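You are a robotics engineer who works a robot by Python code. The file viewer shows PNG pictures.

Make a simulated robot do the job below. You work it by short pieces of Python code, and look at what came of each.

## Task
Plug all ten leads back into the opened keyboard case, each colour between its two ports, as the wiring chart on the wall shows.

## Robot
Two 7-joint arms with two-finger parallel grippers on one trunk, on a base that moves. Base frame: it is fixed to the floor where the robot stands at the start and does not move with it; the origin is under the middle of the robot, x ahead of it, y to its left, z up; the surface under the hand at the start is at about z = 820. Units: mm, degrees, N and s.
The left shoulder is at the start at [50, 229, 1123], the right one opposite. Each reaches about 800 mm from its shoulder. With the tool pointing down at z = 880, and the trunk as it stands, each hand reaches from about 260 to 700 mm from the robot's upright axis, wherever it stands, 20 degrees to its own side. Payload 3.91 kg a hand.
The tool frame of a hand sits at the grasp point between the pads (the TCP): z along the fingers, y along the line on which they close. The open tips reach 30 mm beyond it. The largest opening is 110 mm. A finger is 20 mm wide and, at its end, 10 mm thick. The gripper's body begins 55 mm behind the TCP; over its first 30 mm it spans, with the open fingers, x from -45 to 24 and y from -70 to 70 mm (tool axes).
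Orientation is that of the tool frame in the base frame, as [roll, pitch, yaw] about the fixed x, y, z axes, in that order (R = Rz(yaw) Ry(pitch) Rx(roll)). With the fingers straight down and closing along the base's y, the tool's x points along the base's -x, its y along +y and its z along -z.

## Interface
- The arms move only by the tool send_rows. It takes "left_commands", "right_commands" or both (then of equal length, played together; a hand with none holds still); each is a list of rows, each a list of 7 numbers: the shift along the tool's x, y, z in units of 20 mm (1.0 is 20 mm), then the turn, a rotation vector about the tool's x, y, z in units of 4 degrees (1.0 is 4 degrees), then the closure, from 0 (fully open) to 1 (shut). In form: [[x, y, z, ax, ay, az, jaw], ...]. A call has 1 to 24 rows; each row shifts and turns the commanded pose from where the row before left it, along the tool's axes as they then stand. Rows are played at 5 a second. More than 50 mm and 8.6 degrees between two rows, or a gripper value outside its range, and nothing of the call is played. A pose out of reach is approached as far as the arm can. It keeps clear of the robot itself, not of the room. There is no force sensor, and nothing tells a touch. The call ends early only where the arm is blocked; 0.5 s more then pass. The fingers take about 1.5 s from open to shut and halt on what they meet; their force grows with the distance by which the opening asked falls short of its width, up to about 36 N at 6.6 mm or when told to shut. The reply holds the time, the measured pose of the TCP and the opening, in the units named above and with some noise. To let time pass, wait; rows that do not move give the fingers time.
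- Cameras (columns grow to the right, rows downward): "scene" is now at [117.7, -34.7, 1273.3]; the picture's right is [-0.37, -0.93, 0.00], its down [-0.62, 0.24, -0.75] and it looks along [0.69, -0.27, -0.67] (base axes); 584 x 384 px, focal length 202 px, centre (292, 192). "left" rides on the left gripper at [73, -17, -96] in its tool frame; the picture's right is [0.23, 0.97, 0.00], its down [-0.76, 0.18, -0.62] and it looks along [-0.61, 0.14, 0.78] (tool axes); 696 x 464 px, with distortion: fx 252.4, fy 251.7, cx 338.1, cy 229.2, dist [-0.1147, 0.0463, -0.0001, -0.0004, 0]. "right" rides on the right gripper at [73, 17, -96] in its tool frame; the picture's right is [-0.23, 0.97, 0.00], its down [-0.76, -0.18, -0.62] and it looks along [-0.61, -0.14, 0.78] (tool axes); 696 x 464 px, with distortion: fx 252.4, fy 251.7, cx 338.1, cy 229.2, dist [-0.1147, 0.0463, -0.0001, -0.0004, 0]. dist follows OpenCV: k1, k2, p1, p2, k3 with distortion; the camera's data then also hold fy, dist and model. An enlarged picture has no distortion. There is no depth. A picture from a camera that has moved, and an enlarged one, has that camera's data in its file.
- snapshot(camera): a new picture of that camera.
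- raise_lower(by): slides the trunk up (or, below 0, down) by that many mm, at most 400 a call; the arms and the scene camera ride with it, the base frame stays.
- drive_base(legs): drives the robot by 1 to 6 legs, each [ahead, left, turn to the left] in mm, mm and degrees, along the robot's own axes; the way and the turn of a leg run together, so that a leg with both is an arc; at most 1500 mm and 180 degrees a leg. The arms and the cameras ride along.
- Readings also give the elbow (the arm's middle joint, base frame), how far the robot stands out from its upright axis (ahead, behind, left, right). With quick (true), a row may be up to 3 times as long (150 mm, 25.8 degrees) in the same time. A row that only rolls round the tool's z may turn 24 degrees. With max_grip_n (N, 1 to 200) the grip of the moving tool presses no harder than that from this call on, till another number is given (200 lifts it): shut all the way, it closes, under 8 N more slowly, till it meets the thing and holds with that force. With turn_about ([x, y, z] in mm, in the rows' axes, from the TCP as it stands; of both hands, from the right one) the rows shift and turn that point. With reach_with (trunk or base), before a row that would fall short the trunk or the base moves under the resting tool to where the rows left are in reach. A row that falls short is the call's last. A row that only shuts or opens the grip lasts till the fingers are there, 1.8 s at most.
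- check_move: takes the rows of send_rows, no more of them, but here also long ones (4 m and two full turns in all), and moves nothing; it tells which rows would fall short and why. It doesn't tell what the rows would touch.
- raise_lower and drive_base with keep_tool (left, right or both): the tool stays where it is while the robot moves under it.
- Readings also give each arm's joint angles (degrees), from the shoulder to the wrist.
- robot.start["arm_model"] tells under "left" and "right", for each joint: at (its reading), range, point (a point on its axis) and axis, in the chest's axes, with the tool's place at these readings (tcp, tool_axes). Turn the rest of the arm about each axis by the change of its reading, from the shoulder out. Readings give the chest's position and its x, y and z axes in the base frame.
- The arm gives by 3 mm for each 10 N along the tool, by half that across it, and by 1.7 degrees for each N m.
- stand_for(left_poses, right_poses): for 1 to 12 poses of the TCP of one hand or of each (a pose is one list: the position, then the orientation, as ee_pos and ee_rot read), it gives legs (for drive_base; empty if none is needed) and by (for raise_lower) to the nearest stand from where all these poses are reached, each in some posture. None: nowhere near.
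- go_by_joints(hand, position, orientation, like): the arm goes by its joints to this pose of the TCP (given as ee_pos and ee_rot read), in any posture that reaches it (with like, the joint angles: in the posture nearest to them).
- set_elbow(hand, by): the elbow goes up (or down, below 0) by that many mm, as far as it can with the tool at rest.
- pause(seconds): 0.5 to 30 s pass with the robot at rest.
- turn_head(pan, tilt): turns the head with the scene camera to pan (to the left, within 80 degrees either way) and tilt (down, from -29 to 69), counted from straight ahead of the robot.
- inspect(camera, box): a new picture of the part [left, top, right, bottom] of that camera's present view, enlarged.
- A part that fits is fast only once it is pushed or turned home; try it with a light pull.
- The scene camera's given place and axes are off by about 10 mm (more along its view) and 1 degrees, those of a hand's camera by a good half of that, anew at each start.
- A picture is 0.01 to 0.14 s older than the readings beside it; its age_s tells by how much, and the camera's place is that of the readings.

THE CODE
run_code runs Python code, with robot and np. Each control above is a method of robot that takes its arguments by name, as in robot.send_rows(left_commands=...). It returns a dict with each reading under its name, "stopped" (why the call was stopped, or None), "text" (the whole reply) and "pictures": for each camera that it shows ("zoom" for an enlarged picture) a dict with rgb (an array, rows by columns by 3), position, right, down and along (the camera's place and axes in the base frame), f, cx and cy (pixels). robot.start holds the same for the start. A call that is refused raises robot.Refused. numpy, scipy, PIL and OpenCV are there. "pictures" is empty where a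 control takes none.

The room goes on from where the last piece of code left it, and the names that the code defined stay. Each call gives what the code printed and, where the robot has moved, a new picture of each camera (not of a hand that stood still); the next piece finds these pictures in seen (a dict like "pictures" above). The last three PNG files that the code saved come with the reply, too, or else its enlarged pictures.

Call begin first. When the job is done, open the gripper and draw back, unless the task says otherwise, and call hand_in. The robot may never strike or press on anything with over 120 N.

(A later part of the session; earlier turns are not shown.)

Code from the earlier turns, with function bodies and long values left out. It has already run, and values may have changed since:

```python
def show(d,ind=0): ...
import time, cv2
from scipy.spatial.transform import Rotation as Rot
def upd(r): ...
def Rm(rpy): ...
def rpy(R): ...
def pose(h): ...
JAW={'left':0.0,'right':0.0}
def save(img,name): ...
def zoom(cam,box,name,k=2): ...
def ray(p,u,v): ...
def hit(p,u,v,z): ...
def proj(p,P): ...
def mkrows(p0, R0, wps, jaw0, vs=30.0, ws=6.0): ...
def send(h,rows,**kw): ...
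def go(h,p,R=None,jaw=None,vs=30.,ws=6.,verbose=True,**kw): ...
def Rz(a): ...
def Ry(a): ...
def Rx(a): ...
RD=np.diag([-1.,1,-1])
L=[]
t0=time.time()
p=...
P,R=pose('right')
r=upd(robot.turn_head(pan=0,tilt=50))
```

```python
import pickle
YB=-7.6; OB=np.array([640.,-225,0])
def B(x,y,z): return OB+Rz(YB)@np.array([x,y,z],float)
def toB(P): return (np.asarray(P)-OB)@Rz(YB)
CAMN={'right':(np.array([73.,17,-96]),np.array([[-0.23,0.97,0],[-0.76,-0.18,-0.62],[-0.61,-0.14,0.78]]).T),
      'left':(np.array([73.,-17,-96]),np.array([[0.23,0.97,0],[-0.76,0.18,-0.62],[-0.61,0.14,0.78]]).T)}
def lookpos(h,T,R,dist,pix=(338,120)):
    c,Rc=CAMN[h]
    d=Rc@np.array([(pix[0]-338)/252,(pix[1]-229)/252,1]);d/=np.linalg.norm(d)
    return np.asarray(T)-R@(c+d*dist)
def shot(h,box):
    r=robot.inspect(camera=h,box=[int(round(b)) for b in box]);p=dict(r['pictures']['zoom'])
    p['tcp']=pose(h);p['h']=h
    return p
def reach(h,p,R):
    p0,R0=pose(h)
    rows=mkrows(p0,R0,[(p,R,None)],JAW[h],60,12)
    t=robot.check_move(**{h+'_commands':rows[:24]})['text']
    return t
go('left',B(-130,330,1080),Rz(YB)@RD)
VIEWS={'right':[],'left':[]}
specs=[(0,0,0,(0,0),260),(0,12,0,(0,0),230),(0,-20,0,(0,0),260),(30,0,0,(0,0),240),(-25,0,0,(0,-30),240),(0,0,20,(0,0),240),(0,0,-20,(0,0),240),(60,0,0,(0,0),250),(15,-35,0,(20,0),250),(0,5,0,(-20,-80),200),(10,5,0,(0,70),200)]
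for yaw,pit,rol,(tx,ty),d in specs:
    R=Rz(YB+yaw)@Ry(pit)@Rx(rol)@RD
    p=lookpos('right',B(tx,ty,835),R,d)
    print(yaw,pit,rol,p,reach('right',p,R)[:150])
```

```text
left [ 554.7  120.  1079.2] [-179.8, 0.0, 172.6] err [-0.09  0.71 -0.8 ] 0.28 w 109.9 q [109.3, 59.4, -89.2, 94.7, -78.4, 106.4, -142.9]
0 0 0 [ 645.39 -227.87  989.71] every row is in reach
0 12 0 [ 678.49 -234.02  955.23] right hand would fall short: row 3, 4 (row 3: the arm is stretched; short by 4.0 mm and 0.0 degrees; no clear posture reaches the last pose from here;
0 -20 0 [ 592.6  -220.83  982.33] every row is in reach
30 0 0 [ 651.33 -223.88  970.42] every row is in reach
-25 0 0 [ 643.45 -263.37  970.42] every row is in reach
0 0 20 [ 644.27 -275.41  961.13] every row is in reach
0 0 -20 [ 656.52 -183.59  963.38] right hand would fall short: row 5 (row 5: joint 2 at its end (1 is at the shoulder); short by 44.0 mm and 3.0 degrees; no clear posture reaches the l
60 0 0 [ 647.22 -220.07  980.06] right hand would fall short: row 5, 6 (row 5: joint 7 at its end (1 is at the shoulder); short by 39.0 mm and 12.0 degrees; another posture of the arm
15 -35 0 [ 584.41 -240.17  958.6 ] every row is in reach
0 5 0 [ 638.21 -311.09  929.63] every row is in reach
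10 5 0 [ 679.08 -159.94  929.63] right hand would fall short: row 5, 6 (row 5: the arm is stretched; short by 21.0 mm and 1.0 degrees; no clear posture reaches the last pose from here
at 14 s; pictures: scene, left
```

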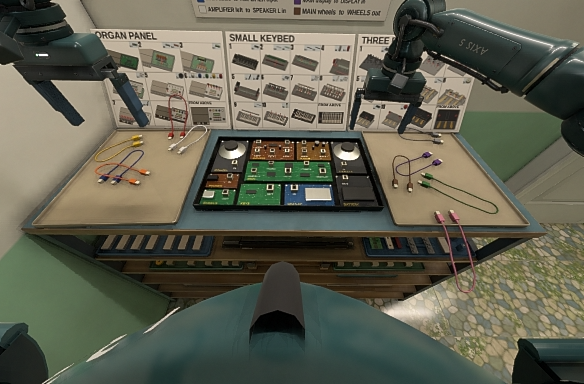

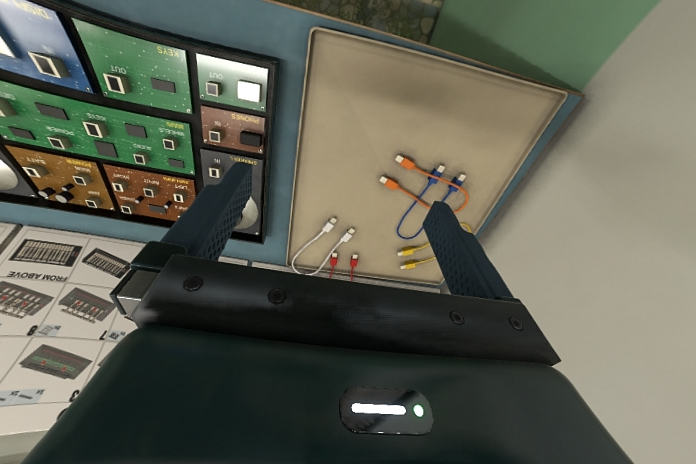

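```python
def capture(h,specs):
    for yaw,pit,rol,(tx,ty),d in specs:
        R=Rz(YB+yaw)@Ry(pit)@Rx(rol)@RD
        p=lookpos(h,B(tx,ty,835),R,d)
        t=reach(h,p,R)
        if not t.startswith('every'):
            print('skip',yaw,pit,rol,t[:110]);continue
        go(h,p,R); upd(robot.pause(seconds=1.0))
        s=shot(h,[170,10,510,236]); VIEWS[h].append(s)
        P,RR=s['tcp'];print('   cam in tool',RR.T@(s['position']-P))
capture('right',[(0,0,0,(0,0),260),(0,10,0,(-20,0),230),(0,-20,0,(0,0),260),(25,0,0,(0,0),240),(-35,0,0,(0,-30),240),(-70,0,0,(0,-30),240),(0,0,20,(0,0),240),(15,-35,0,(20,0),250),(0,5,0,(-20,-80),200),(0,-10,0,(20,50),210),(-10,0,-12,(0,-30),230)])
go('right',B(-60,-330,1050),Rz(YB)@RD)
```

```text
right [ 646.1 -227.2  990.8] [180.0, 0.2, 172.3] err [0.71 0.67 1.09] 0.22 w 110.0 q [95.3, -3.3, -88.0, 39.2, -88.1, 95.0, -137.3]
   cam in tool [ 72.29  15.18 -95.58]
skip 0 10 0 right hand would fall short: row 1 (row 1: the arm is stretched; short by 13.0 mm and 4.0 degrees; no clear po
right [ 591.  -219.7  979.7] [179.6, 20.1, 172.5] err [-1.6   1.13 -2.63] 0.46 w 110.0 q [96.6, 13.5, -92.4, 84.5, -102.4, 83.0, -108.0]
   cam in tool [ 72.    16.58 -96.2 ]
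right [ 652.4 -225.2  970.4] [-179.8, -0.2, -162.9] err [ 1.02 -0.33 -0.02] 0.41 w 110.0 q [93.8, -5.8, -89.7, 34.2, -87.9, 93.4, -164.6]
   cam in tool [ 72.6   17.04 -95.96]
right [ 641.3 -264.4  971.8] [179.9, 0.1, 137.3] err [-0.54  0.13  1.38] 0.17 w 110.0 q [94.1, 4.5, -89.9, 47.8, -87.3, 93.0, -101.4]
   cam in tool [ 71.6   16.22 -96.53]
right [ 636.8 -267.8  970.6] [180.0, 0.1, 102.7] err [ 1.63 -1.71  0.18] 0.32 w 110.0 q [94.1, 6.1, -90.2, 50.7, -87.1, 92.8, -65.5]
   cam in tool [ 71.76  15.62 -95.73]
right [ 643.1 -276.   960.8] [159.8, 0.2, 172.4] err [-1.17 -0.59 -0.33] 0.28 w 110.0 q [87.1, 16.0, -80.4, 56.6, -81.9, 82.6, -140.1]
   cam in tool [ 73.19  16.05 -97.51]
right [ 584.8 -238.8  960.6] [179.8, 35.1, -173.0] err [0.39 1.37 2.  ] 0.34 w 110.0 q [91.9, 24.5, -93.5, 101.6, -121.2, 71.8, -111.5]
   cam in tool [ 71.38  16.3  -95.19]
right [ 637.3 -311.8  929.4] [179.8, -5.4, 172.8] err [-0.91 -0.71 -0.23] 0.59 w 110.0 q [89.4, 7.9, -89.7, 44.4, -87.3, 93.9, -143.6]
   cam in tool [ 71.96  17.39 -95.75]
right [ 665.6 -184.3  943.4] [-179.9, 9.9, 172.6] err [-0.06 -1.28  0.28] 0.23 w 110.0 q [91.5, -8.5, -92.0, 38.5, -94.8, 83.2, -132.6]
   cam in tool [ 72.28  16.28 -95.68]
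skip -10 0 -12 right hand would fall short: row 2 (row 2: joint 2, 4 at its end (1 is at the shoulder); short by 9.0 mm and 3
right [ 535.4 -544.  1047.5] [179.7, 0.0, 172.0] err [-1.48  0.17 -2.5 ] 0.50 w 110.0 q [103.7, 50.4, -89.1, 78.1, -83.4, 102.9, -150.9]
at 43 s; pictures: scene, right, 075_zoom.png, 079_zoom.png, 083_zoom.png
```

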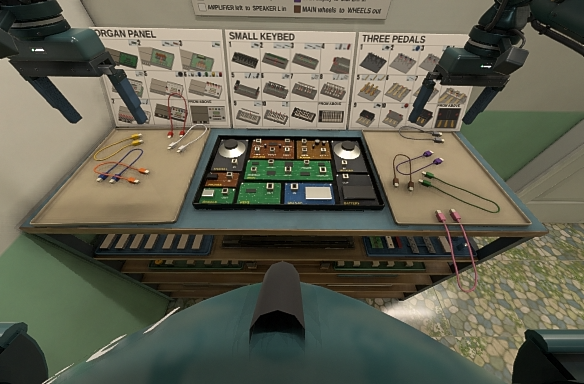

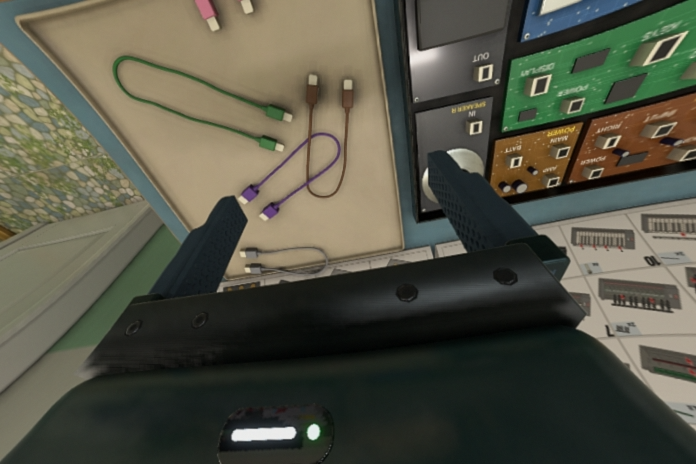

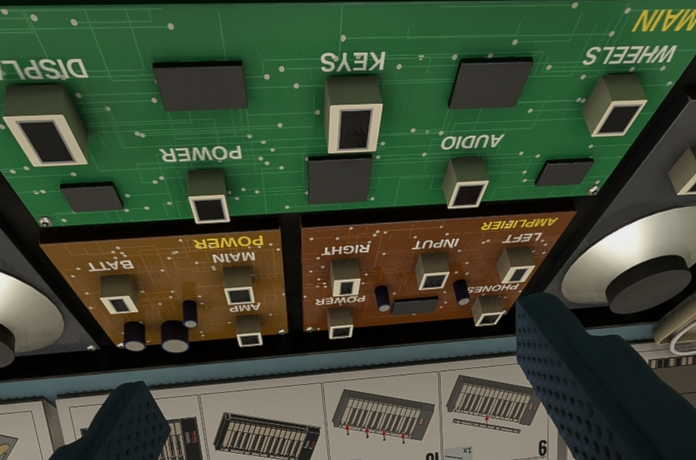

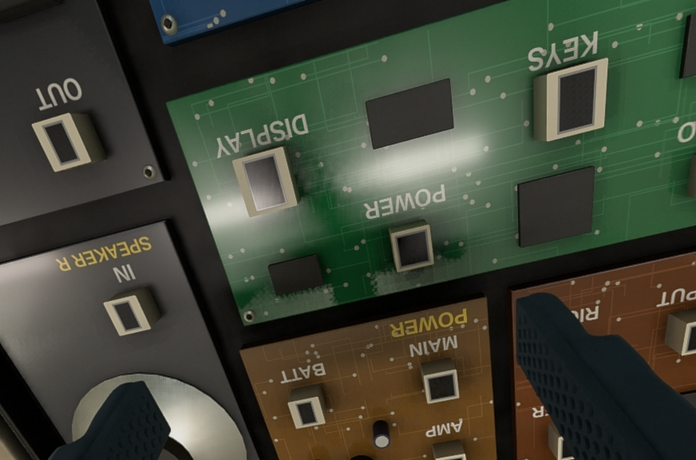

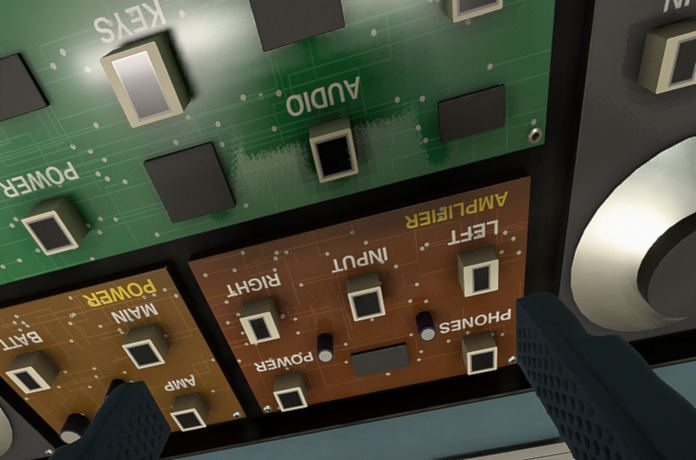

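```python
capture('left',[(0,0,0,(0,0),260),(0,10,0,(-20,0),230),(0,-20,0,(0,0),260),(-25,0,0,(0,0),240),(35,0,0,(0,30),240),(70,0,0,(0,30),240),(0,0,-20,(0,0),240),(-15,-35,0,(20,0),250),(0,5,0,(-20,80),200),(0,-10,0,(20,-50),210),(10,0,12,(0,30),230)])
go('left',B(-60,330,1050),Rz(YB)@RD)
pickle.dump(VIEWS,open('views.pkl','wb'))
for h in VIEWS:
    ims=[cv2.resize(v['rgb'],(464,309)) for v in VIEWS[h]]
    while len(ims)%3: ims.append(np.zeros_like(ims[0]))
    save(np.vstack([np.hstack(ims[i:i+3]) for i in range(0,len(ims),3)]),h+'.png')
```

```text
left [ 643.3 -223.   989.2] [179.9, 0.0, 172.1] err [-2.66  0.64 -0.51] 0.32 w 109.9 q [97.3, -4.1, -93.2, 38.6, -82.7, 93.5, -137.6]
   cam in tool [ 72.85 -17.13 -94.96]
skip 0 10 0 left hand would fall short: row 1 (row 1: the arm is stretched; short by 16.0 mm and 4.0 degrees; no clear pos
left [ 595.2 -217.1  982.8] [180.0, 20.0, 172.3] err [ 2.03 -0.5   0.47] 0.10 w 109.9 q [101.2, 12.1, -97.9, 83.0, -97.5, 79.3, -107.9]
   cam in tool [ 73.99 -17.31 -95.3 ]
left [ 650.1 -229.1  970.4] [-179.9, -0.4, 147.4] err [-0.85 -0.99 -0.02] 0.41 w 109.9 q [95.4, -6.8, -94.0, 33.3, -83.0, 92.3, -165.0]
   cam in tool [ 73.67 -17.14 -94.7 ]
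left [ 652.2 -186.   970. ] [-179.9, -0.1, -152.4] err [ 0.06  1.34 -0.42] 0.25 w 109.9 q [96.2, 3.4, -94.9, 46.6, -82.3, 90.8, -101.9]
   cam in tool [ 74.05 -16.87 -95.84]
left [ 646.1 -183.7  970.1] [-179.7, 0.0, -117.7] err [-0.01  0.38 -0.32] 0.32 w 109.9 q [96.7, 5.2, -95.6, 50.3, -81.8, 90.2, -65.2]
   cam in tool [ 71.33 -16.93 -93.21]
left [ 656.7 -176.9  960.7] [-160.0, -0.1, 172.6] err [-0.64  0.58 -0.43] 0.22 w 109.9 q [90.0, 15.0, -86.0, 55.2, -76.9, 80.4, -140.6]
   cam in tool [ 71.31 -16.11 -94.25]
left [ 591.6 -197.3  956.5] [179.9, 35.2, 157.1] err [ 1.26 -1.51 -2.1 ] 0.32 w 109.9 q [98.2, 22.9, -100.9, 100.9, -117.5, 66.5, -108.9]
   cam in tool [ 72.47 -16.36 -96.22]
left [ 659.9 -140.9  931.1] [-179.8, -5.0, 172.6] err [-0.94  0.56  1.47] 0.29 w 109.9 q [92.3, 7.3, -96.2, 44.7, -81.1, 91.5, -142.7]
   cam in tool [ 72.88 -17.4  -94.76]
left [ 654.6 -271.3  943.9] [180.0, 9.8, 172.4] err [0.84 0.94 0.78] 0.20 w 109.9 q [93.9, -9.6, -97.6, 37.3, -88.2, 81.2, -133.0]
   cam in tool [ 74.77 -16.42 -95.25]
skip 10 0 12 left hand would fall short: row 2 (row 2: joint 2, 4 at its end (1 is at the shoulder); short by 9.0 mm and 4.
left [ 622.3  110.4 1050.3] [-179.9, -0.1, 172.1] err [-1.87  0.36  0.3 ] 0.33 w 109.9 q [107.3, 49.5, -94.7, 77.9, -80.7, 100.6, -151.7]
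at 74 s; pictures: scene, left, right.png, left.png
```

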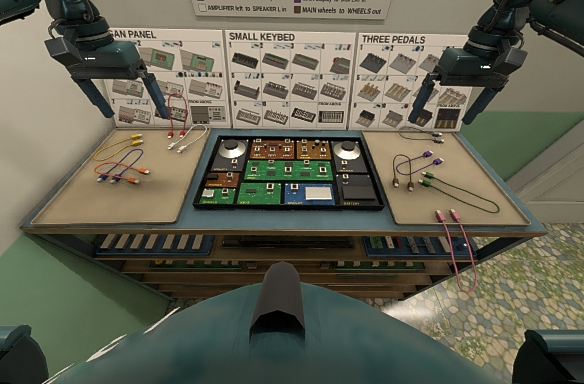

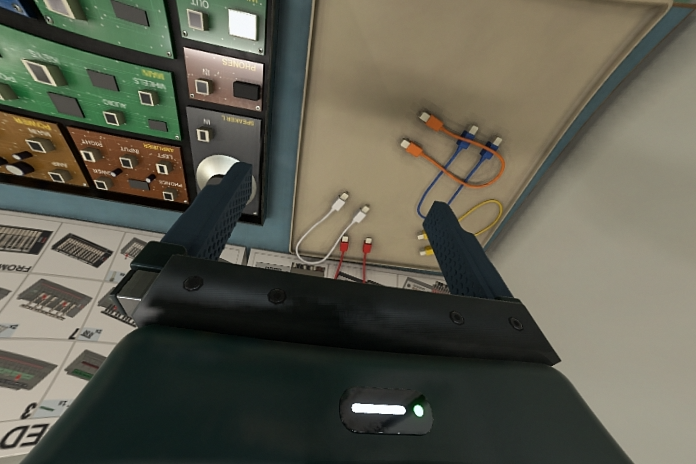

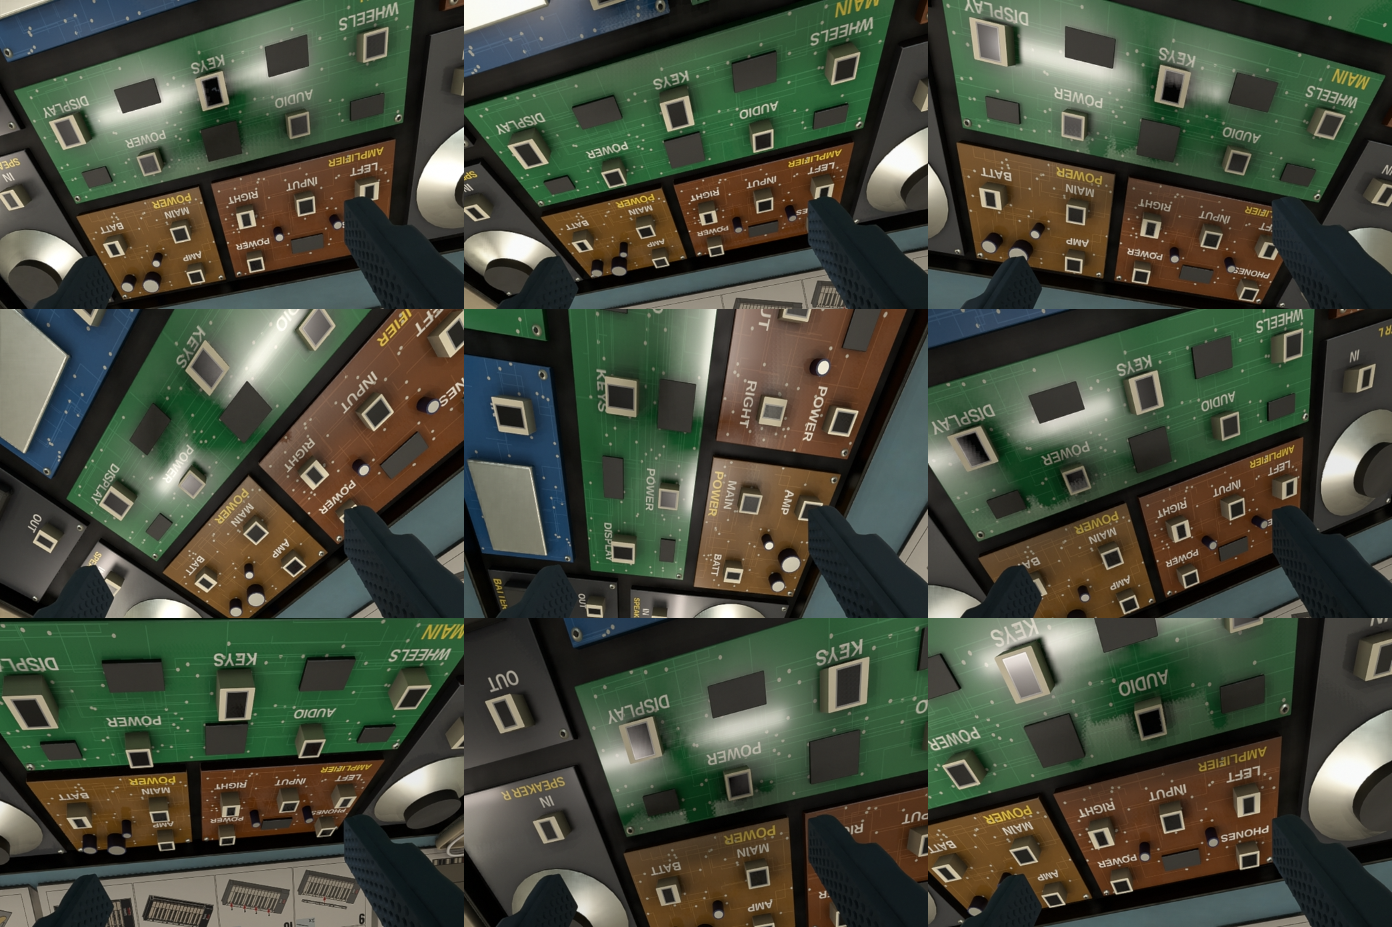

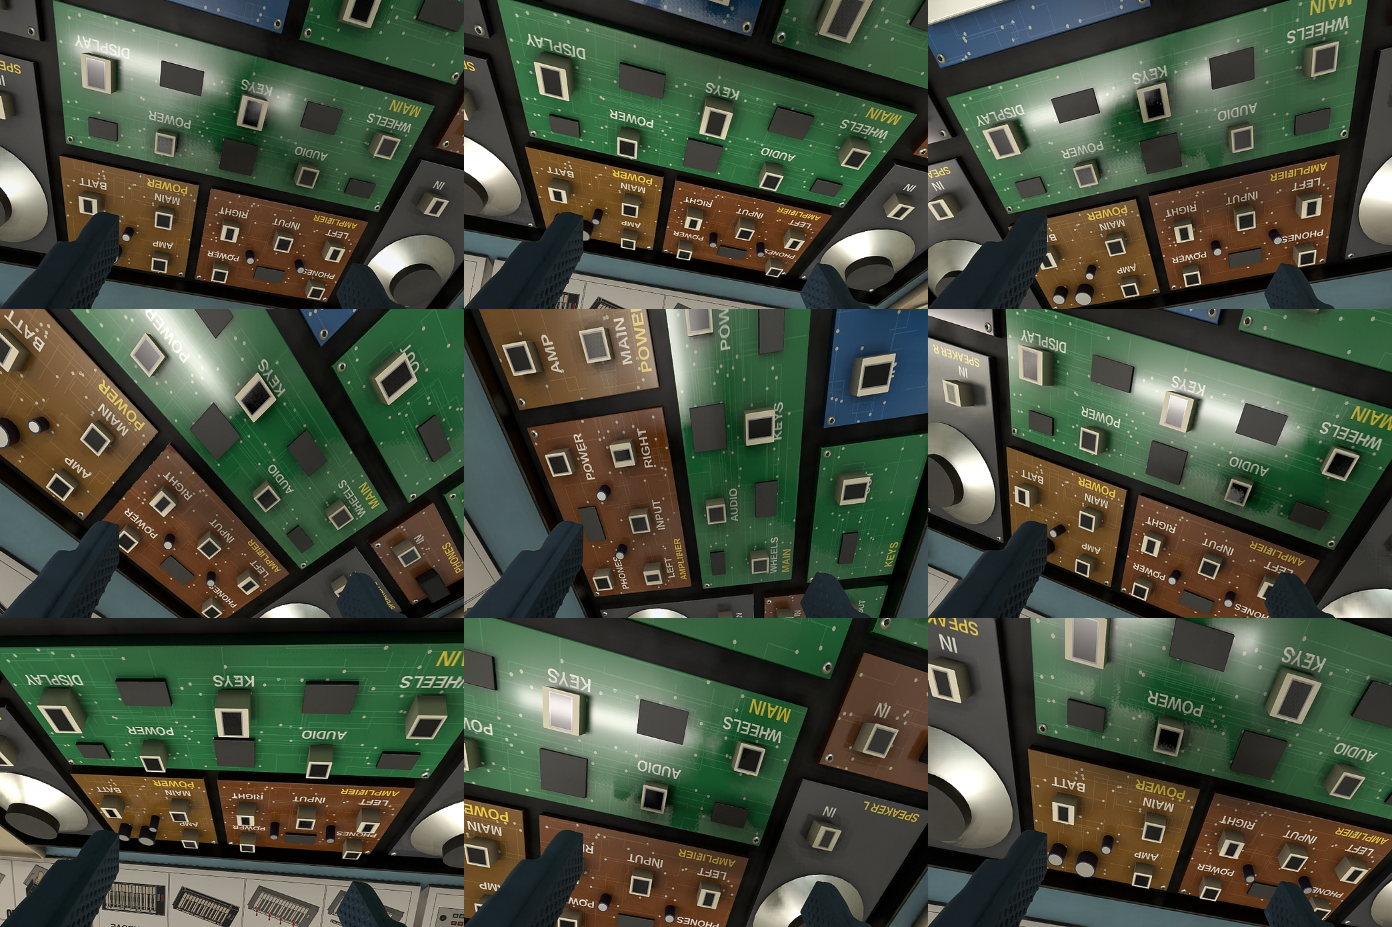

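```python
from scipy.optimize import least_squares
from scipy.sparse import lil_matrix
def camR(p):
    M=np.array([p['right'],p['down'],p['along']]).T
    U,_,Vt=np.linalg.svd(M);return U@Vt
def rectify(p,z,x0,x1,y0,y1,res):
    # picture: up = bench +x, left = bench +y
    xs=np.arange(x1,x0,-res);ys=np.arange(y1,y0,-res)
    X,Y=np.meshgrid(xs,ys,indexing='ij')
    P=OB+np.c_[X.ravel(),Y.ravel(),np.full(X.size,z)]@Rz(YB).T
    uv=proj(p,P)
    front=((P-p['position'])@np.array(p['along']))>0
    uv[~front]=-1e4
    uv=uv.reshape(X.shape+(2,)).astype(np.float32)
    return cv2.remap(p['rgb'],uv[...,0],uv[...,1],cv2.INTER_CUBIC),uv
ALL=VIEWS['right']+VIEWS['left']
sift=cv2.SIFT_create(4000,contrastThreshold=0.02)
F=[]
for v in ALL:
    im,uv=rectify(v,832,-110,170,-210,210,0.3)
    g=cv2.cvtColor(im,cv2.COLOR_RGB2GRAY)
    m=((uv[...,0]>8)&(uv[...,0]<688)&(uv[...,1]>8)&(uv[...,1]<452)).astype(np.uint8)
    k,d=sift.detectAndCompute(g,m)
    keep=[i for i,kk in enumerate(k) if kk.size<25]
    pts=np.array([k[i].pt for i in keep],np.float32)-0.25;d=d[keep]
    px=cv2.remap(uv,pts[:,0:1].copy(),pts[:,1:2].copy(),cv2.INTER_LINEAR)[:,0]
    F.append((pts,d,px))
print([len(f[0]) for f in F])
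parent={}
def find(a):
    while parent.setdefault(a,a)!=a:a=parent[a]
    return a
bf=cv2.BFMatcher()
for i in range(len(ALL)):
    for j in range(i+1,len(ALL)):
        mask=(np.linalg.norm(F[i][0][:,None]-F[j][0][None],axis=2)<70).astype(np.uint8)
        ms=bf.knnMatch(F[i][1],F[j][1],k=2,mask=mask)
        ms=[m[0] for m in ms if len(m)==2 and m[0].distance<0.65*m[1].distance]
        if len(ms)<15:continue
        a=np.array([F[i][0][m.queryIdx] for m in ms]);b=np.array([F[j][0][m.trainIdx] for m in ms])
        H,inl=cv2.findHomography(a,b,cv2.RANSAC,1.5)
        if inl.sum()<15:continue
        for m,o in zip(ms,inl.ravel()):
            if o:parent[find((i,m.queryIdx))]=find((j,m.trainIdx))
tr={}
for a in list(parent):tr.setdefault(find(a),[]).append(a)
tracks=[t for t in tr.values() if len(t)>=4 and len(set(x[0] for x in t))==len(t)]
print(len(tracks),sum(map(len,tracks)),np.bincount([x[0] for t in tracks for x in t]))
```

```text
[2752, 3084, 2653, 2366, 1874, 2371, 2506, 1605, 2250, 3785, 3859, 3756, 3838, 3113, 3802, 3865, 2704, 3816]
2089 16620 [1109  986 1069  772  615  915  843  594  828 1183 1199 1159  960  778 1103  962  644  901]
at 74 s; pictures: none, as the robot has not moved
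```

```python
rng=np.random.default_rng(0)
tracks.sort(key=lambda t:-len(t)); T2=tracks[:500]+[tracks[i] for i in rng.choice(range(500,len(tracks)),300,replace=False)]
ci=np.array([x[0] for t in T2 for x in t]);pi=np.array([n for n,t in enumerate(T2) for x in t])
uvn=np.array([(F[x[0]][2][x[1]]-[ALL[x[0]]['cx'],ALL[x[0]]['cy']])/ALL[x[0]]['f'] for t in T2 for x in t])
X0=np.array([hit(ALL[t[0][0]],*F[t[0][0]][2][t[0][1]],832) for t in T2])
NC=len(ALL);hi=np.array([0 if v['h']=='right' else 1 for v in ALL])
def solveBA(C0,R0,sp,sr,half=0.0):
    def unpack(x):
        he=x[:12].reshape(2,6);cn=x[12:12+6*NC].reshape(NC,6);X=x[12+6*NC:].reshape(-1,3)
        Rc=Rot.from_rotvec(np.radians(cn[:,3:])).as_matrix()@R0@Rot.from_rotvec(np.radians(he[hi,3:])).as_matrix()
        C=C0+cn[:,:3]+np.einsum('nij,nj->ni',R0,he[hi,:3])
        return he,cn,X,Rc,C
    def res(x):
        he,cn,X,Rc,C=unpack(x)
        q=np.einsum('nji,nj->ni',Rc[ci],X[pi]-C[ci])
        e=(q[:,:2]/q[:,2:]-uvn)*480-half
        e=e/0.3; n=np.linalg.norm(e,axis=1,keepdims=True)+1e-9; e=e*np.sqrt(np.log1p(n*n))/n
        return np.r_[e.ravel(),(cn/np.r_[[sp]*3,[sr]*3]).ravel(),(he/np.r_[[8]*3,[1]*3]).ravel()]
    x=np.r_[np.zeros(12+6*NC),X0.ravel()]
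    no=len(ci)
    import scipy.sparse as sps, scipy.sparse.linalg as spl
    def jac(x,fun):
        r0=fun(x);rows=[];cols=[];vals=[];eps=1e-4
        oi=np.arange(2*no)
        for k in range(6):
            d=np.zeros_like(x);d[k:12:6]=eps;g=(fun(x+d)-r0)/eps
            rows+=[oi];cols+=[np.repeat(hi[ci]*6+k,2)];vals+=[g[:2*no]]
            d=np.zeros_like(x);d[12+k:12+6*NC:6]=eps;g=(fun(x+d)-r0)/eps
            rows+=[oi];cols+=[np.repeat(12+ci*6+k,2)];vals+=[g[:2*no]]
        for k in range(3):
            d=np.zeros_like(x);d[12+6*NC+k::3]=eps;g=(fun(x+d)-r0)/eps
            rows+=[oi];cols+=[np.repeat(12+6*NC+pi*3+k,2)];vals+=[g[:2*no]]
        rows+=[2*no+np.arange(6*NC)];cols+=[12+np.arange(6*NC)];vals+=[np.tile(1/np.r_[[sp]*3,[sr]*3],NC)]
        rows+=[2*no+6*NC+np.arange(12)];cols+=[np.arange(12)];vals+=[np.tile(1/np.r_[[8]*3,[1]*3],2)]
        return r0,sps.csr_matrix((np.concatenate(vals),(np.concatenate(rows),np.concatenate(cols))))
    def raw(x):
        he,cn,X,Rc,C=unpack(x)
        q=np.einsum('nji,nj->ni',Rc[ci],X[pi]-C[ci])
        e=((q[:,:2]/q[:,2:]-uvn)*480-half)/0.3
        return np.r_[e.ravel(),(cn/np.r_[[sp]*3,[sr]*3]).ravel(),(he/np.r_[[8]*3,[1]*3]).ravel()]
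    for it in range(14):
        r0,J=jac(x,raw)
        w=np.ones(len(r0))
        if it>2:w[:2*no]=np.repeat(1/(1+(r0[:2*no].reshape(-1,2)**2).sum(1)/2),2)
        A=(J.T@sps.diags(w)@J).tocsc();x=x-spl.spsolve(A+1e-6*sps.eye(len(x)),J.T@(w*r0))
    e=raw(x)[:2*no].reshape(-1,2)*0.3
    he,cn,X,Rc,C=unpack(x)
    print('median px',np.median(np.linalg.norm(e,axis=1)));print('he',he);print('cam noise rms',cn.std(0)); print('z',np.percentile(X[:,2],[10,50,90]))
    return he,cn,X,Rc,C
C0=np.array([v['position'] for v in ALL]);R0=np.array([camR(v) for v in ALL])
A1=solveBA(C0,R0,0.5,0.1)
def orth(M):
    U,_,Vt=np.linalg.svd(M);return U@Vt
C0b=np.array([v['tcp'][0]+v['tcp'][1]@CAMN[v['h']][0] for v in ALL]);R0b=np.array([v['tcp'][1]@orth(CAMN[v['h']][1]) for v in ALL])
A2=solveBA(C0b,R0b,0.5,0.1)
print(A1[1])
```

```text
median px 0.11474318627575471
he [[ 4.65  1.58  1.62 -0.18  0.12  0.29]
 [-3.81 -0.22 -8.02 -0.19 -0.22  0.52]]
cam noise rms [0.67 0.63 0.49 0.04 0.06 0.05]
z [834.08 834.2  834.34]
median px 0.11475854299007116
he [[ 4.22  3.57  1.35 -0.11  0.23  0.04]
 [-4.04  0.21 -8.18 -0.16 -0.18  0.59]]
cam noise rms [0.45 0.5  0.69 0.06 0.05 0.07]
z [834.32 834.45 834.61]
[[-0.51  1.13 -0.8   0.01  0.01 -0.04]
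 [ 0.05 -0.06  0.15 -0.07  0.06 -0.  ]
 [ 0.09 -0.54  0.12 -0.   -0.01  0.  ]
 [-0.77 -0.68 -0.04  0.05 -0.04  0.02]
 [-0.34  0.38  0.6   0.04 -0.    0.01]
 [ 1.37  0.57 -0.99 -0.02 -0.08  0.02]
 [-1.3  -0.33  0.48 -0.    0.02  0.01]
 [ 0.5   0.31 -0.39  0.   -0.11  0.01]
 [ 0.21  0.22  0.41  0.    0.06 -0.09]
 [ 0.08 -0.59  0.2  -0.07 -0.04 -0.02]
 [ 0.4   0.85 -0.54 -0.04  0.06  0.02]
 [ 0.37  0.18  0.49 -0.01 -0.11  0.11]
 [ 0.39  0.54 -0.66  0.08  0.01 -0.06]
 [-0.38 -1.5   0.19  0.01  0.04  0.02]
 [-0.93 -0.69  0.21  0.01  0.07 -0.12]
 [-0.51 -0.39  0.35 -0.03  0.   -0.  ]
 [ 0.1   0.44 -0.42  0.04  0.09 -0.03]
 [ 1.2   0.14  0.64 -0.09 -0.07 -0.  ]]
at 74 s; pictures: none, as the robot has not moved
```

```python
Rm0=np.array([orth(a+b) for a,b in zip(R0,R0b)])
A3=solveBA((C0+C0b)/2,Rm0,0.4,0.06)
he,cn,X,Rc,C=A3
CAM={};CAMG={}
for k,h in enumerate(['right','left']):
    idx=np.where(hi==k)[0]
    c=np.mean([ALL[i]['tcp'][1].T@(C[i]-ALL[i]['tcp'][0]) for i in idx],0)
    Rr=orth(np.mean([ALL[i]['tcp'][1].T@Rc[i] for i in idx],0))
    CAM[h]=(c,Rr)
    CAMG[h]=(np.mean([R0[i].T@(C[i]-C0[i]) for i in idx],0),orth(np.mean([R0[i].T@Rc[i] for i in idx],0)))
    print(h,c,'\n',np.round(Rr.T,4).tolist())
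def setcam(p,C,R):
    p['position']=np.array(C);p['right'],p['down'],p['along']=R[:,0].copy(),R[:,1].copy(),R[:,2].copy()
for i,v in enumerate(ALL):
    v['given']=(C0[i],R0[i]);setcam(v,C[i],Rc[i])
Xb=toB(X);good=np.abs(Xb[:,2]-np.median(Xb[:,2]))<0.5
co=np.linalg.lstsq(np.c_[Xb[good,:2],np.ones(good.sum())],Xb[good,2],rcond=None)[0];print(co*[1000,1000,1])
def calib(p,h):
    p=dict(p);p['h']=h;p['tcp']=pose(h);p['given']=(np.array(p['position']),camR(p))
    P,R=p['tcp'];Cg,Rg=p['given']
    setcam(p,(P+R@CAM[h][0]+Cg+Rg@CAMG[h][0])/2,orth(R@CAM[h][1]+Rg@CAMG[h][1]))
    return p
def shot(h,box):
    r=robot.inspect(camera=h,box=[int(round(b)) for b in box])
    return calib(r['pictures']['zoom'],h)
EX=[]
def cap2(h,specs):
    for yaw,pit,(tx,ty),d in specs:
        R=Rz(YB+yaw)@Ry(pit)@RD
        p=lookpos(h,B(tx,ty,835),R,d)
        t=reach(h,p,R)
        if not t.startswith('every'):
            print('skip',yaw,pit,t[:110]);continue
        go(h,p,R,verbose=False); upd(robot.pause(seconds=0.7))
        EX.append(shot(h,[190,10,490,210]))
cap2('left',[(0,-10,(30,140),230),(0,-10,(-50,140),230),(30,-5,(-50,120),230),(0,-10,(-70,20),230),(0,-10,(70,70),220)])
go('left',B(-60,330,1050),Rz(YB)@RD)
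cap2('right',[(0,-10,(20,-140),230),(0,-10,(-40,-140),230),(-30,-5,(-40,-100),230),(0,-10,(-70,-10),230),(0,-10,(70,-50),220)])
go('right',B(-60,-330,1050),Rz(YB)@RD)
ims=[cv2.resize(v['rgb'],(464,309)) for v in EX]
while len(ims)%3: ims.append(np.zeros_like(ims[0]))
save(np.vstack([np.hstack(ims[i:i+3]) for i in range(0,len(ims),3)]),'a.png')
```

```text
median px 0.11439513013390304
he [[ 4.43  2.62  1.44 -0.14  0.19  0.16]
 [-3.94  0.03 -8.15 -0.17 -0.19  0.55]]
cam noise rms [0.4  0.5  0.48 0.03 0.04 0.05]
z [834.23 834.35 834.5 ]
right [ 68.68  20.29 -96.52] 
 [[-0.2278, 0.9737, -0.0052], [-0.7593, -0.181, -0.6251], [-0.6096, -0.1384, 0.7805]]
left [  77.04  -21.92 -101.87] 
 [[0.2191, 0.9757, -0.0025], [-0.7614, 0.1694, -0.6257], [-0.6101, 0.139, 0.78]]
[  0.26   0.27 834.35]
left [ 623.3  108.  1050.3] [-179.8, 0.2, 172.4] err [-0.87 -2.04  0.3 ] 0.28 w 109.9 q [107.5, 49.5, -95.1, 78.0, -80.5, 100.1, -151.1]
right [ 537.  -545.9 1051. ] [179.7, 0.3, 172.4] err [ 0.12 -1.73  1.  ] 0.42 w 110.0 q [101.0, 50.4, -85.6, 77.9, -85.6, 103.5, -151.5]
at 102 s; pictures: scene, a.png
```

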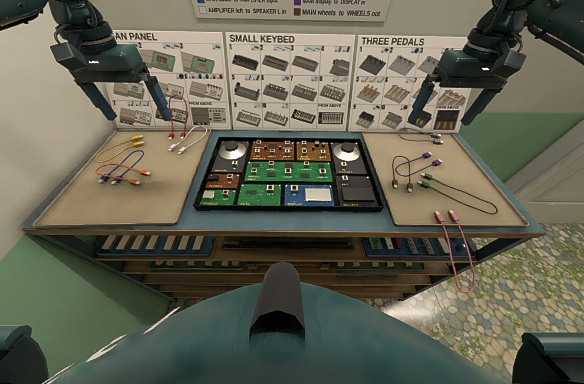

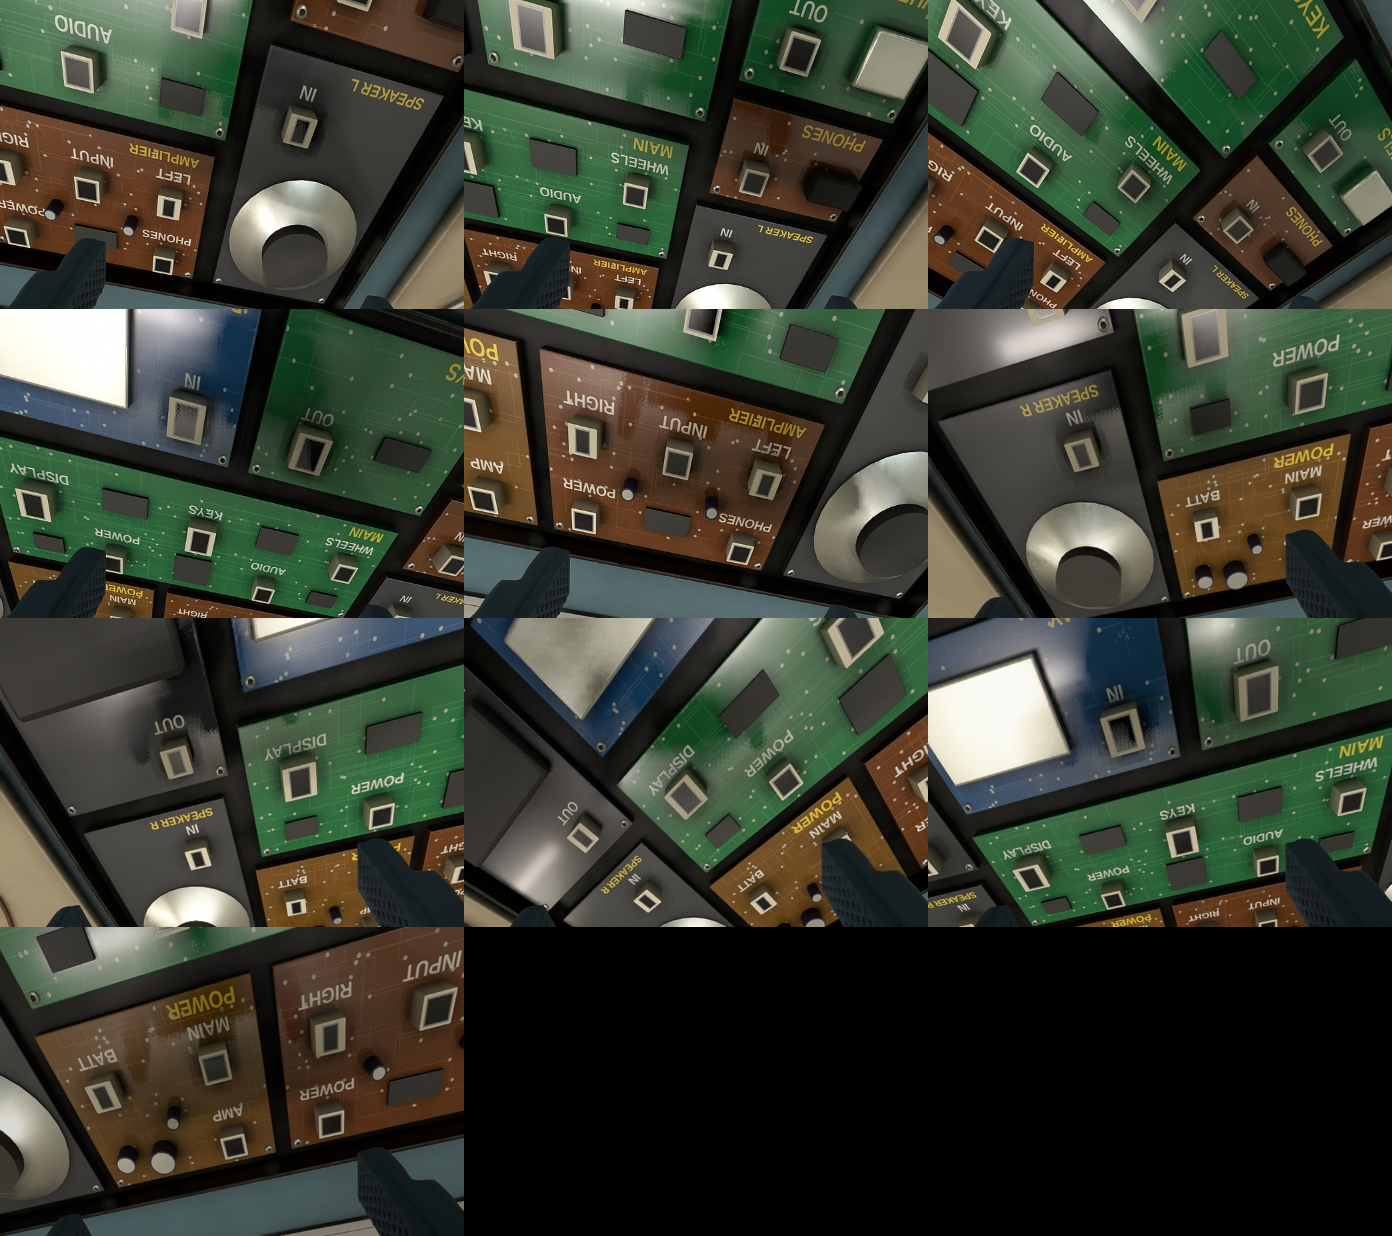

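```python
ZP=834.35;RES=0.2;MX0,MX1,MY0,MY1=-150,160,-250,250
def hp(im):
    g=np.log(cv2.cvtColor(im,cv2.COLOR_RGB2GRAY).astype(np.float32)+15)
    return cv2.GaussianBlur(g,(0,0),1.2)-cv2.GaussianBlur(g,(0,0),7)
def planeH(p,z,x1,y1,res):
    # homography: ortho px (col,row) -> picture px
    o=B(x1,y1,z)-p['position'];ex=Rz(YB)@[0,-res,0];ey=Rz(YB)@[-res,0,0]
    K=np.array([[p['f'],0,p['cx']],[0,p['f'],p['cy']],[0,0,1]])
    return K@np.array([p['right'],p['down'],p['along']])@np.array([ex,ey,o]).T
def ortho(p,z,x0,x1,y0,y1,res):
    H=planeH(p,z,x1,y1,res);sz=(int(round((y1-y0)/res)),int(round((x1-x0)/res)))
    im=cv2.warpPerspective(p['rgb'],H,sz,flags=cv2.INTER_CUBIC|cv2.WARP_INVERSE_MAP)
    m=np.zeros(p['rgb'].shape[:2],np.uint8);m[3:-3,3:-3]=1
    m=cv2.warpPerspective(m,H,sz,flags=cv2.INTER_NEAREST|cv2.WARP_INVERSE_MAP)
    cc,rr=np.meshgrid(np.arange(sz[0]),np.arange(sz[1]))
    m[(H[2,0]*cc+H[2,1]*rr+H[2,2])<=0]=0
    return im,m
def buildmap(views):
    global MAP,MAPRGB,KP
    S=[];Cc=[]
    for v in views:
        im,m=ortho(v,ZP,MX0,MX1,MY0,MY1,RES);m=cv2.erode(m,np.ones((15,15),np.uint8))
        h=hp(im).astype(np.float16);h[m==0]=np.nan;S.append(h)
        c=im[::2,::2].astype(np.float16);c[m[::2,::2]==0]=np.nan;Cc.append(c)
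    def nanmed(S):
        S=np.sort(np.array(S).astype(np.float32),0);n=(~np.isnan(S)).sum(0)
        a=np.take_along_axis(S,np.maximum((n-1)//2,0)[None],0)[0];b=np.take_along_axis(S,np.minimum(n//2,len(S)-1)[None],0)[0]
        return np.nan_to_num((a+b)/2),n
    MAP,n=nanmed(S);MAPRGB=nanmed(Cc)[0].astype(np.uint8)
    k=cv2.goodFeaturesToTrack(MAP,1500,0.01,14,mask=cv2.erode((n>=2).astype(np.uint8),np.ones((41,41),np.uint8)),blockSize=13)[:,0].astype(int)
    W=16;keep=[]
    for c,r in k:
        if c<45 or r<45 or c>MAP.shape[1]-45 or r>MAP.shape[0]-45: continue
        t=MAP[r-W:r+W+1,c-W:c+W+1].ravel();cs=[]
        for h in S:
            q=h[r-W:r+W+1,c-W:c+W+1].astype(np.float32).ravel()
            if not np.isnan(q).any():cs.append(np.corrcoef(t,q)[0,1])
        if len(cs)>=2 and np.percentile(cs,35)>0.85:keep.append((c,r))
    KP=np.array(keep);print('kp',len(KP))
def matchmap(p,SR=18,thr=0.8):
    H=planeH(p,ZP,MX1,MY1,RES);W=16;out=[]
    q=np.c_[KP,np.ones(len(KP))]@H.T;uv=q[:,:2]/q[:,2:];hh,ww=p['rgb'].shape[:2]
    ok=(q[:,2]>0)&(uv[:,0]>12)&(uv[:,0]<ww-12)&(uv[:,1]>12)&(uv[:,1]<hh-12)
    E=W+SR+12
    for c,r in KP[ok]:
        Hh=H@np.array([[1,0,c-E],[0,1,r-E],[0,0,1]])
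        im=hp(cv2.warpPerspective(p['rgb'],Hh,(2*E+1,2*E+1),flags=cv2.INTER_CUBIC|cv2.WARP_INVERSE_MAP,borderMode=cv2.BORDER_REPLICATE))[12:-12,12:-12]
        s=cv2.matchTemplate(im,MAP[r-W:r+W+1,c-W:c+W+1],cv2.TM_CCOEFF_NORMED)
        i,j=np.unravel_index(s.argmax(),s.shape)
        if s[i,j]<thr or min(i,j)==0 or max(i,j)==2*SR:continue
        di=0.5*(s[i-1,j]-s[i+1,j])/(s[i-1,j]-2*s[i,j]+s[i+1,j]);dj=0.5*(s[i,j-1]-s[i,j+1])/(s[i,j-1]-2*s[i,j]+s[i,j+1])
        a=H@[c+j+dj-SR,r+i+di-SR,1]
        out.append([*B(MX1-r*RES,MY1-c*RES,ZP),(a[0]/a[2]-p['cx'])/p['f'],(a[1]/a[2]-p['cy'])/p['f']])
    return np.array(out).reshape(-1,5)
def localize(ps,verbose=True,sp=0.7,sr=0.08):
    if isinstance(ps,dict):ps=[ps]
    M=np.vstack([matchmap(p) for p in ps]);p=ps[0]
    if len(M)<6:
        if verbose:print('localize: few',len(M))
        return None
    C0_=p['position'].copy();R0_=camR(p)
    def er(x):
        R=Rot.from_rotvec(np.radians(x[3:])).as_matrix()@R0_
        q=(M[:,:3]-C0_-x[:3])@R
        return (q[:,:2]/q[:,2:]-M[:,3:])*q[:,2:]/0.08
    x=np.zeros(6);w=np.ones(len(M))
    for sc in(30,8,3,2,2):
        x=least_squares(lambda x:np.r_[(er(x)*w[:,None]).ravel(),x[:3]/sp,x[3:]/sr],x).x
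        w=1/np.sqrt(1+(er(x)**2).sum(1)/sc**2)**2
    e=np.linalg.norm(er(x),axis=1)
    if verbose:print('localize n',len(M),'inl',(e<3).sum(),'med %.3f mm'%(np.median(e)*0.08),'corr',x)
    if (e<3).sum()<6:return None
    for p in ps:setcam(p,C0_+x[:3],Rot.from_rotvec(np.radians(x[3:])).as_matrix()@R0_)
    return x
t0=time.time()
buildmap(ALL)
for v in EX:localize(v)
buildmap(ALL+EX)
for v in EX:localize(v)
im=MAPRGB.copy()
for c,r in KP:cv2.circle(im,(int(c//2),int(r//2)),2,(255,0,255),-1)
save(im,'a.png');print(time.time()-t0)
```

```text
kp 508
localize n 142 inl 133 med 0.039 mm corr [ 0.5  -0.18 -0.07  0.06  0.06 -0.04]
localize n 189 inl 166 med 0.032 mm corr [ 0.04 -0.17 -0.02 -0.06  0.03 -0.02]
localize n 195 inl 182 med 0.026 mm corr [-0.21 -0.33  0.07  0.02  0.    0.02]
localize n 254 inl 232 med 0.028 mm corr [ 0.17 -0.63 -0.33  0.08  0.09  0.01]
localize n 158 inl 146 med 0.035 mm corr [-0.22 -0.09  0.13  0.05 -0.07 -0.06]
localize n 135 inl 120 med 0.019 mm corr [-1.14  0.42  0.32  0.01  0.04  0.06]
localize n 143 inl 122 med 0.026 mm corr [ 0.    0.96 -0.27 -0.03  0.01  0.05]
localize n 196 inl 187 med 0.028 mm corr [ 0.4   0.28  0.   -0.03  0.03  0.02]
localize n 235 inl 209 med 0.032 mm corr [ 0.99  0.07  0.51 -0.07  0.04 -0.02]
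localize n 162 inl 151 med 0.030 mm corr [ 0.09  0.09  0.42 -0.01  0.03 -0.07]
kp 577
localize n 165 inl 156 med 0.026 mm corr [ 0.08  0.01  0.02 -0.    0.02 -0.  ]
localize n 247 inl 229 med 0.024 mm corr [ 0.03 -0.   -0.   -0.    0.01  0.  ]
localize n 266 inl 255 med 0.020 mm corr [-0.01 -0.04 -0.01  0.01 -0.    0.  ]
localize n 281 inl 273 med 0.022 mm corr [ 0.02  0.02  0.02 -0.    0.   -0.  ]
localize n 172 inl 161 med 0.032 mm corr [-0.03  0.   -0.01 -0.   -0.01 -0.  ]
localize n 155 inl 145 med 0.013 mm corr [ 0.01 -0.    0.02  0.    0.   -0.  ]
localize n 159 inl 147 med 0.020 mm corr [ 0.01  0.02 -0.   -0.    0.   -0.  ]
localize n 214 inl 212 med 0.022 mm corr [-0.   -0.04  0.01  0.01 -0.    0.  ]
localize n 249 inl 236 med 0.025 mm corr [ 0.    0.01  0.   -0.    0.   -0.  ]
localize n 176 inl 169 med 0.022 mm corr [ 0.06  0.    0.03  0.    0.02 -0.  ]
47.99099063873291
at 102 s; pictures: a.png
```

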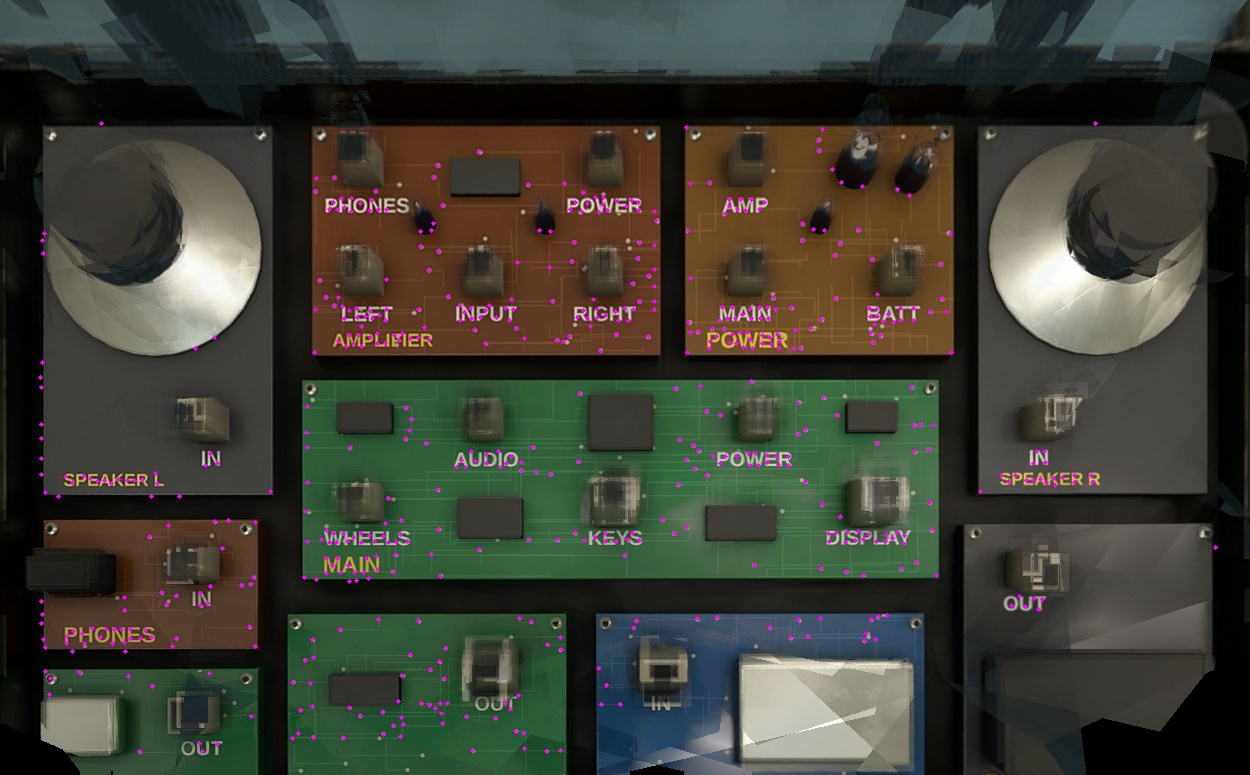

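```python
pp={'pink1':(364,168),'white1':(364,280),'blue1':(484,280),'green1':(605,280),'yellow1':(605,168),'yellow2':(746,168),'orange1':(746,280),'red1':(895,278),
'white2':(211,425),'blue2':(485,425),'orange2':(756,425),'green2':(1040,425),'brown1':(366,504),'grey1':(614,504),'purple1':(868,504),'pink2':(201,567),'red2':(1025,569),'grey2':(495,668),'purple2':(661,668),'brown2':(201,714)}
PORT={};tiles=[]
AV=ALL+EX
for n,(c,r) in pp.items():
    x,y=MX1-r*0.4,MY1-c*0.4
    vs=[v for v in AV if ortho(v,847,x-14,x+14,y-14,y+14,1)[1].all()]
    sc=[];zs=np.arange(843,853,0.25)
    for z in zs:
        G=[]
        for v in vs:
            g=np.log(15+cv2.cvtColor(ortho(v,z,x-11,x+11,y-11,y+11,0.2)[0],cv2.COLOR_RGB2GRAY).astype(np.float32))
            g=cv2.GaussianBlur(g,(0,0),1)
            g=np.hypot(cv2.Sobel(g,-1,1,0),cv2.Sobel(g,-1,0,1));g-=g.mean();G.append(g/g.std())
        sc.append((np.mean(G,0)**2).mean())
    i=int(np.argmax(sc));z=zs[i]
    if 0<i<len(zs)-1:z+=0.25*0.5*(sc[i-1]-sc[i+1])/(sc[i-1]-2*sc[i]+sc[i+1])
    im=np.median([ortho(v,z,x-14,x+14,y-14,y+14,0.1)[0] for v in vs],0).astype(np.uint8)
    PORT[n]=dict(x0=x,y0=y,z=z,im=im);print(n,len(vs),round(x,1),round(y,1),round(z,2),round(max(sc),2))
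    t=im.copy();cv2.putText(t,n,(3,15),0,0.6,(255,255,0),1);tiles.append(t)
save(np.vstack([np.hstack(tiles[i:i+5]) for i in range(0,20,5)]),'a.png')
```

```text
pink1 11 92.8 104.4 847.56 0.37
white1 18 48.0 104.4 847.4 0.72
blue1 19 48.0 56.4 847.38 0.85
green1 21 48.0 8.0 847.33 0.6
yellow1 18 92.8 8.0 847.39 0.66
yellow2 18 92.8 -48.4 847.37 0.54
orange1 20 48.0 -48.4 847.31 0.71
red1 17 48.8 -108.0 847.27 0.78
white2 6 -10.0 165.6 847.39 0.72
blue2 20 -10.0 56.0 847.4 0.78
orange2 19 -10.0 -52.4 847.35 0.64
green2 6 -10.0 -166.0 847.24 0.67
brown1 16 -41.6 103.6 847.4 0.83
grey1 20 -41.6 4.4 847.33 0.69
purple1 16 -41.6 -97.2 847.3 0.77
pink2 4 -66.8 169.6 847.37 0.84
red2 3 -67.6 -160.0 847.29 0.8
grey2 4 -107.2 52.0 847.44 0.85
purple2 4 -107.2 -14.4 847.33 0.75
brown2 2 -125.6 169.6 847.24 0.89
at 102 s; pictures: a.png
```

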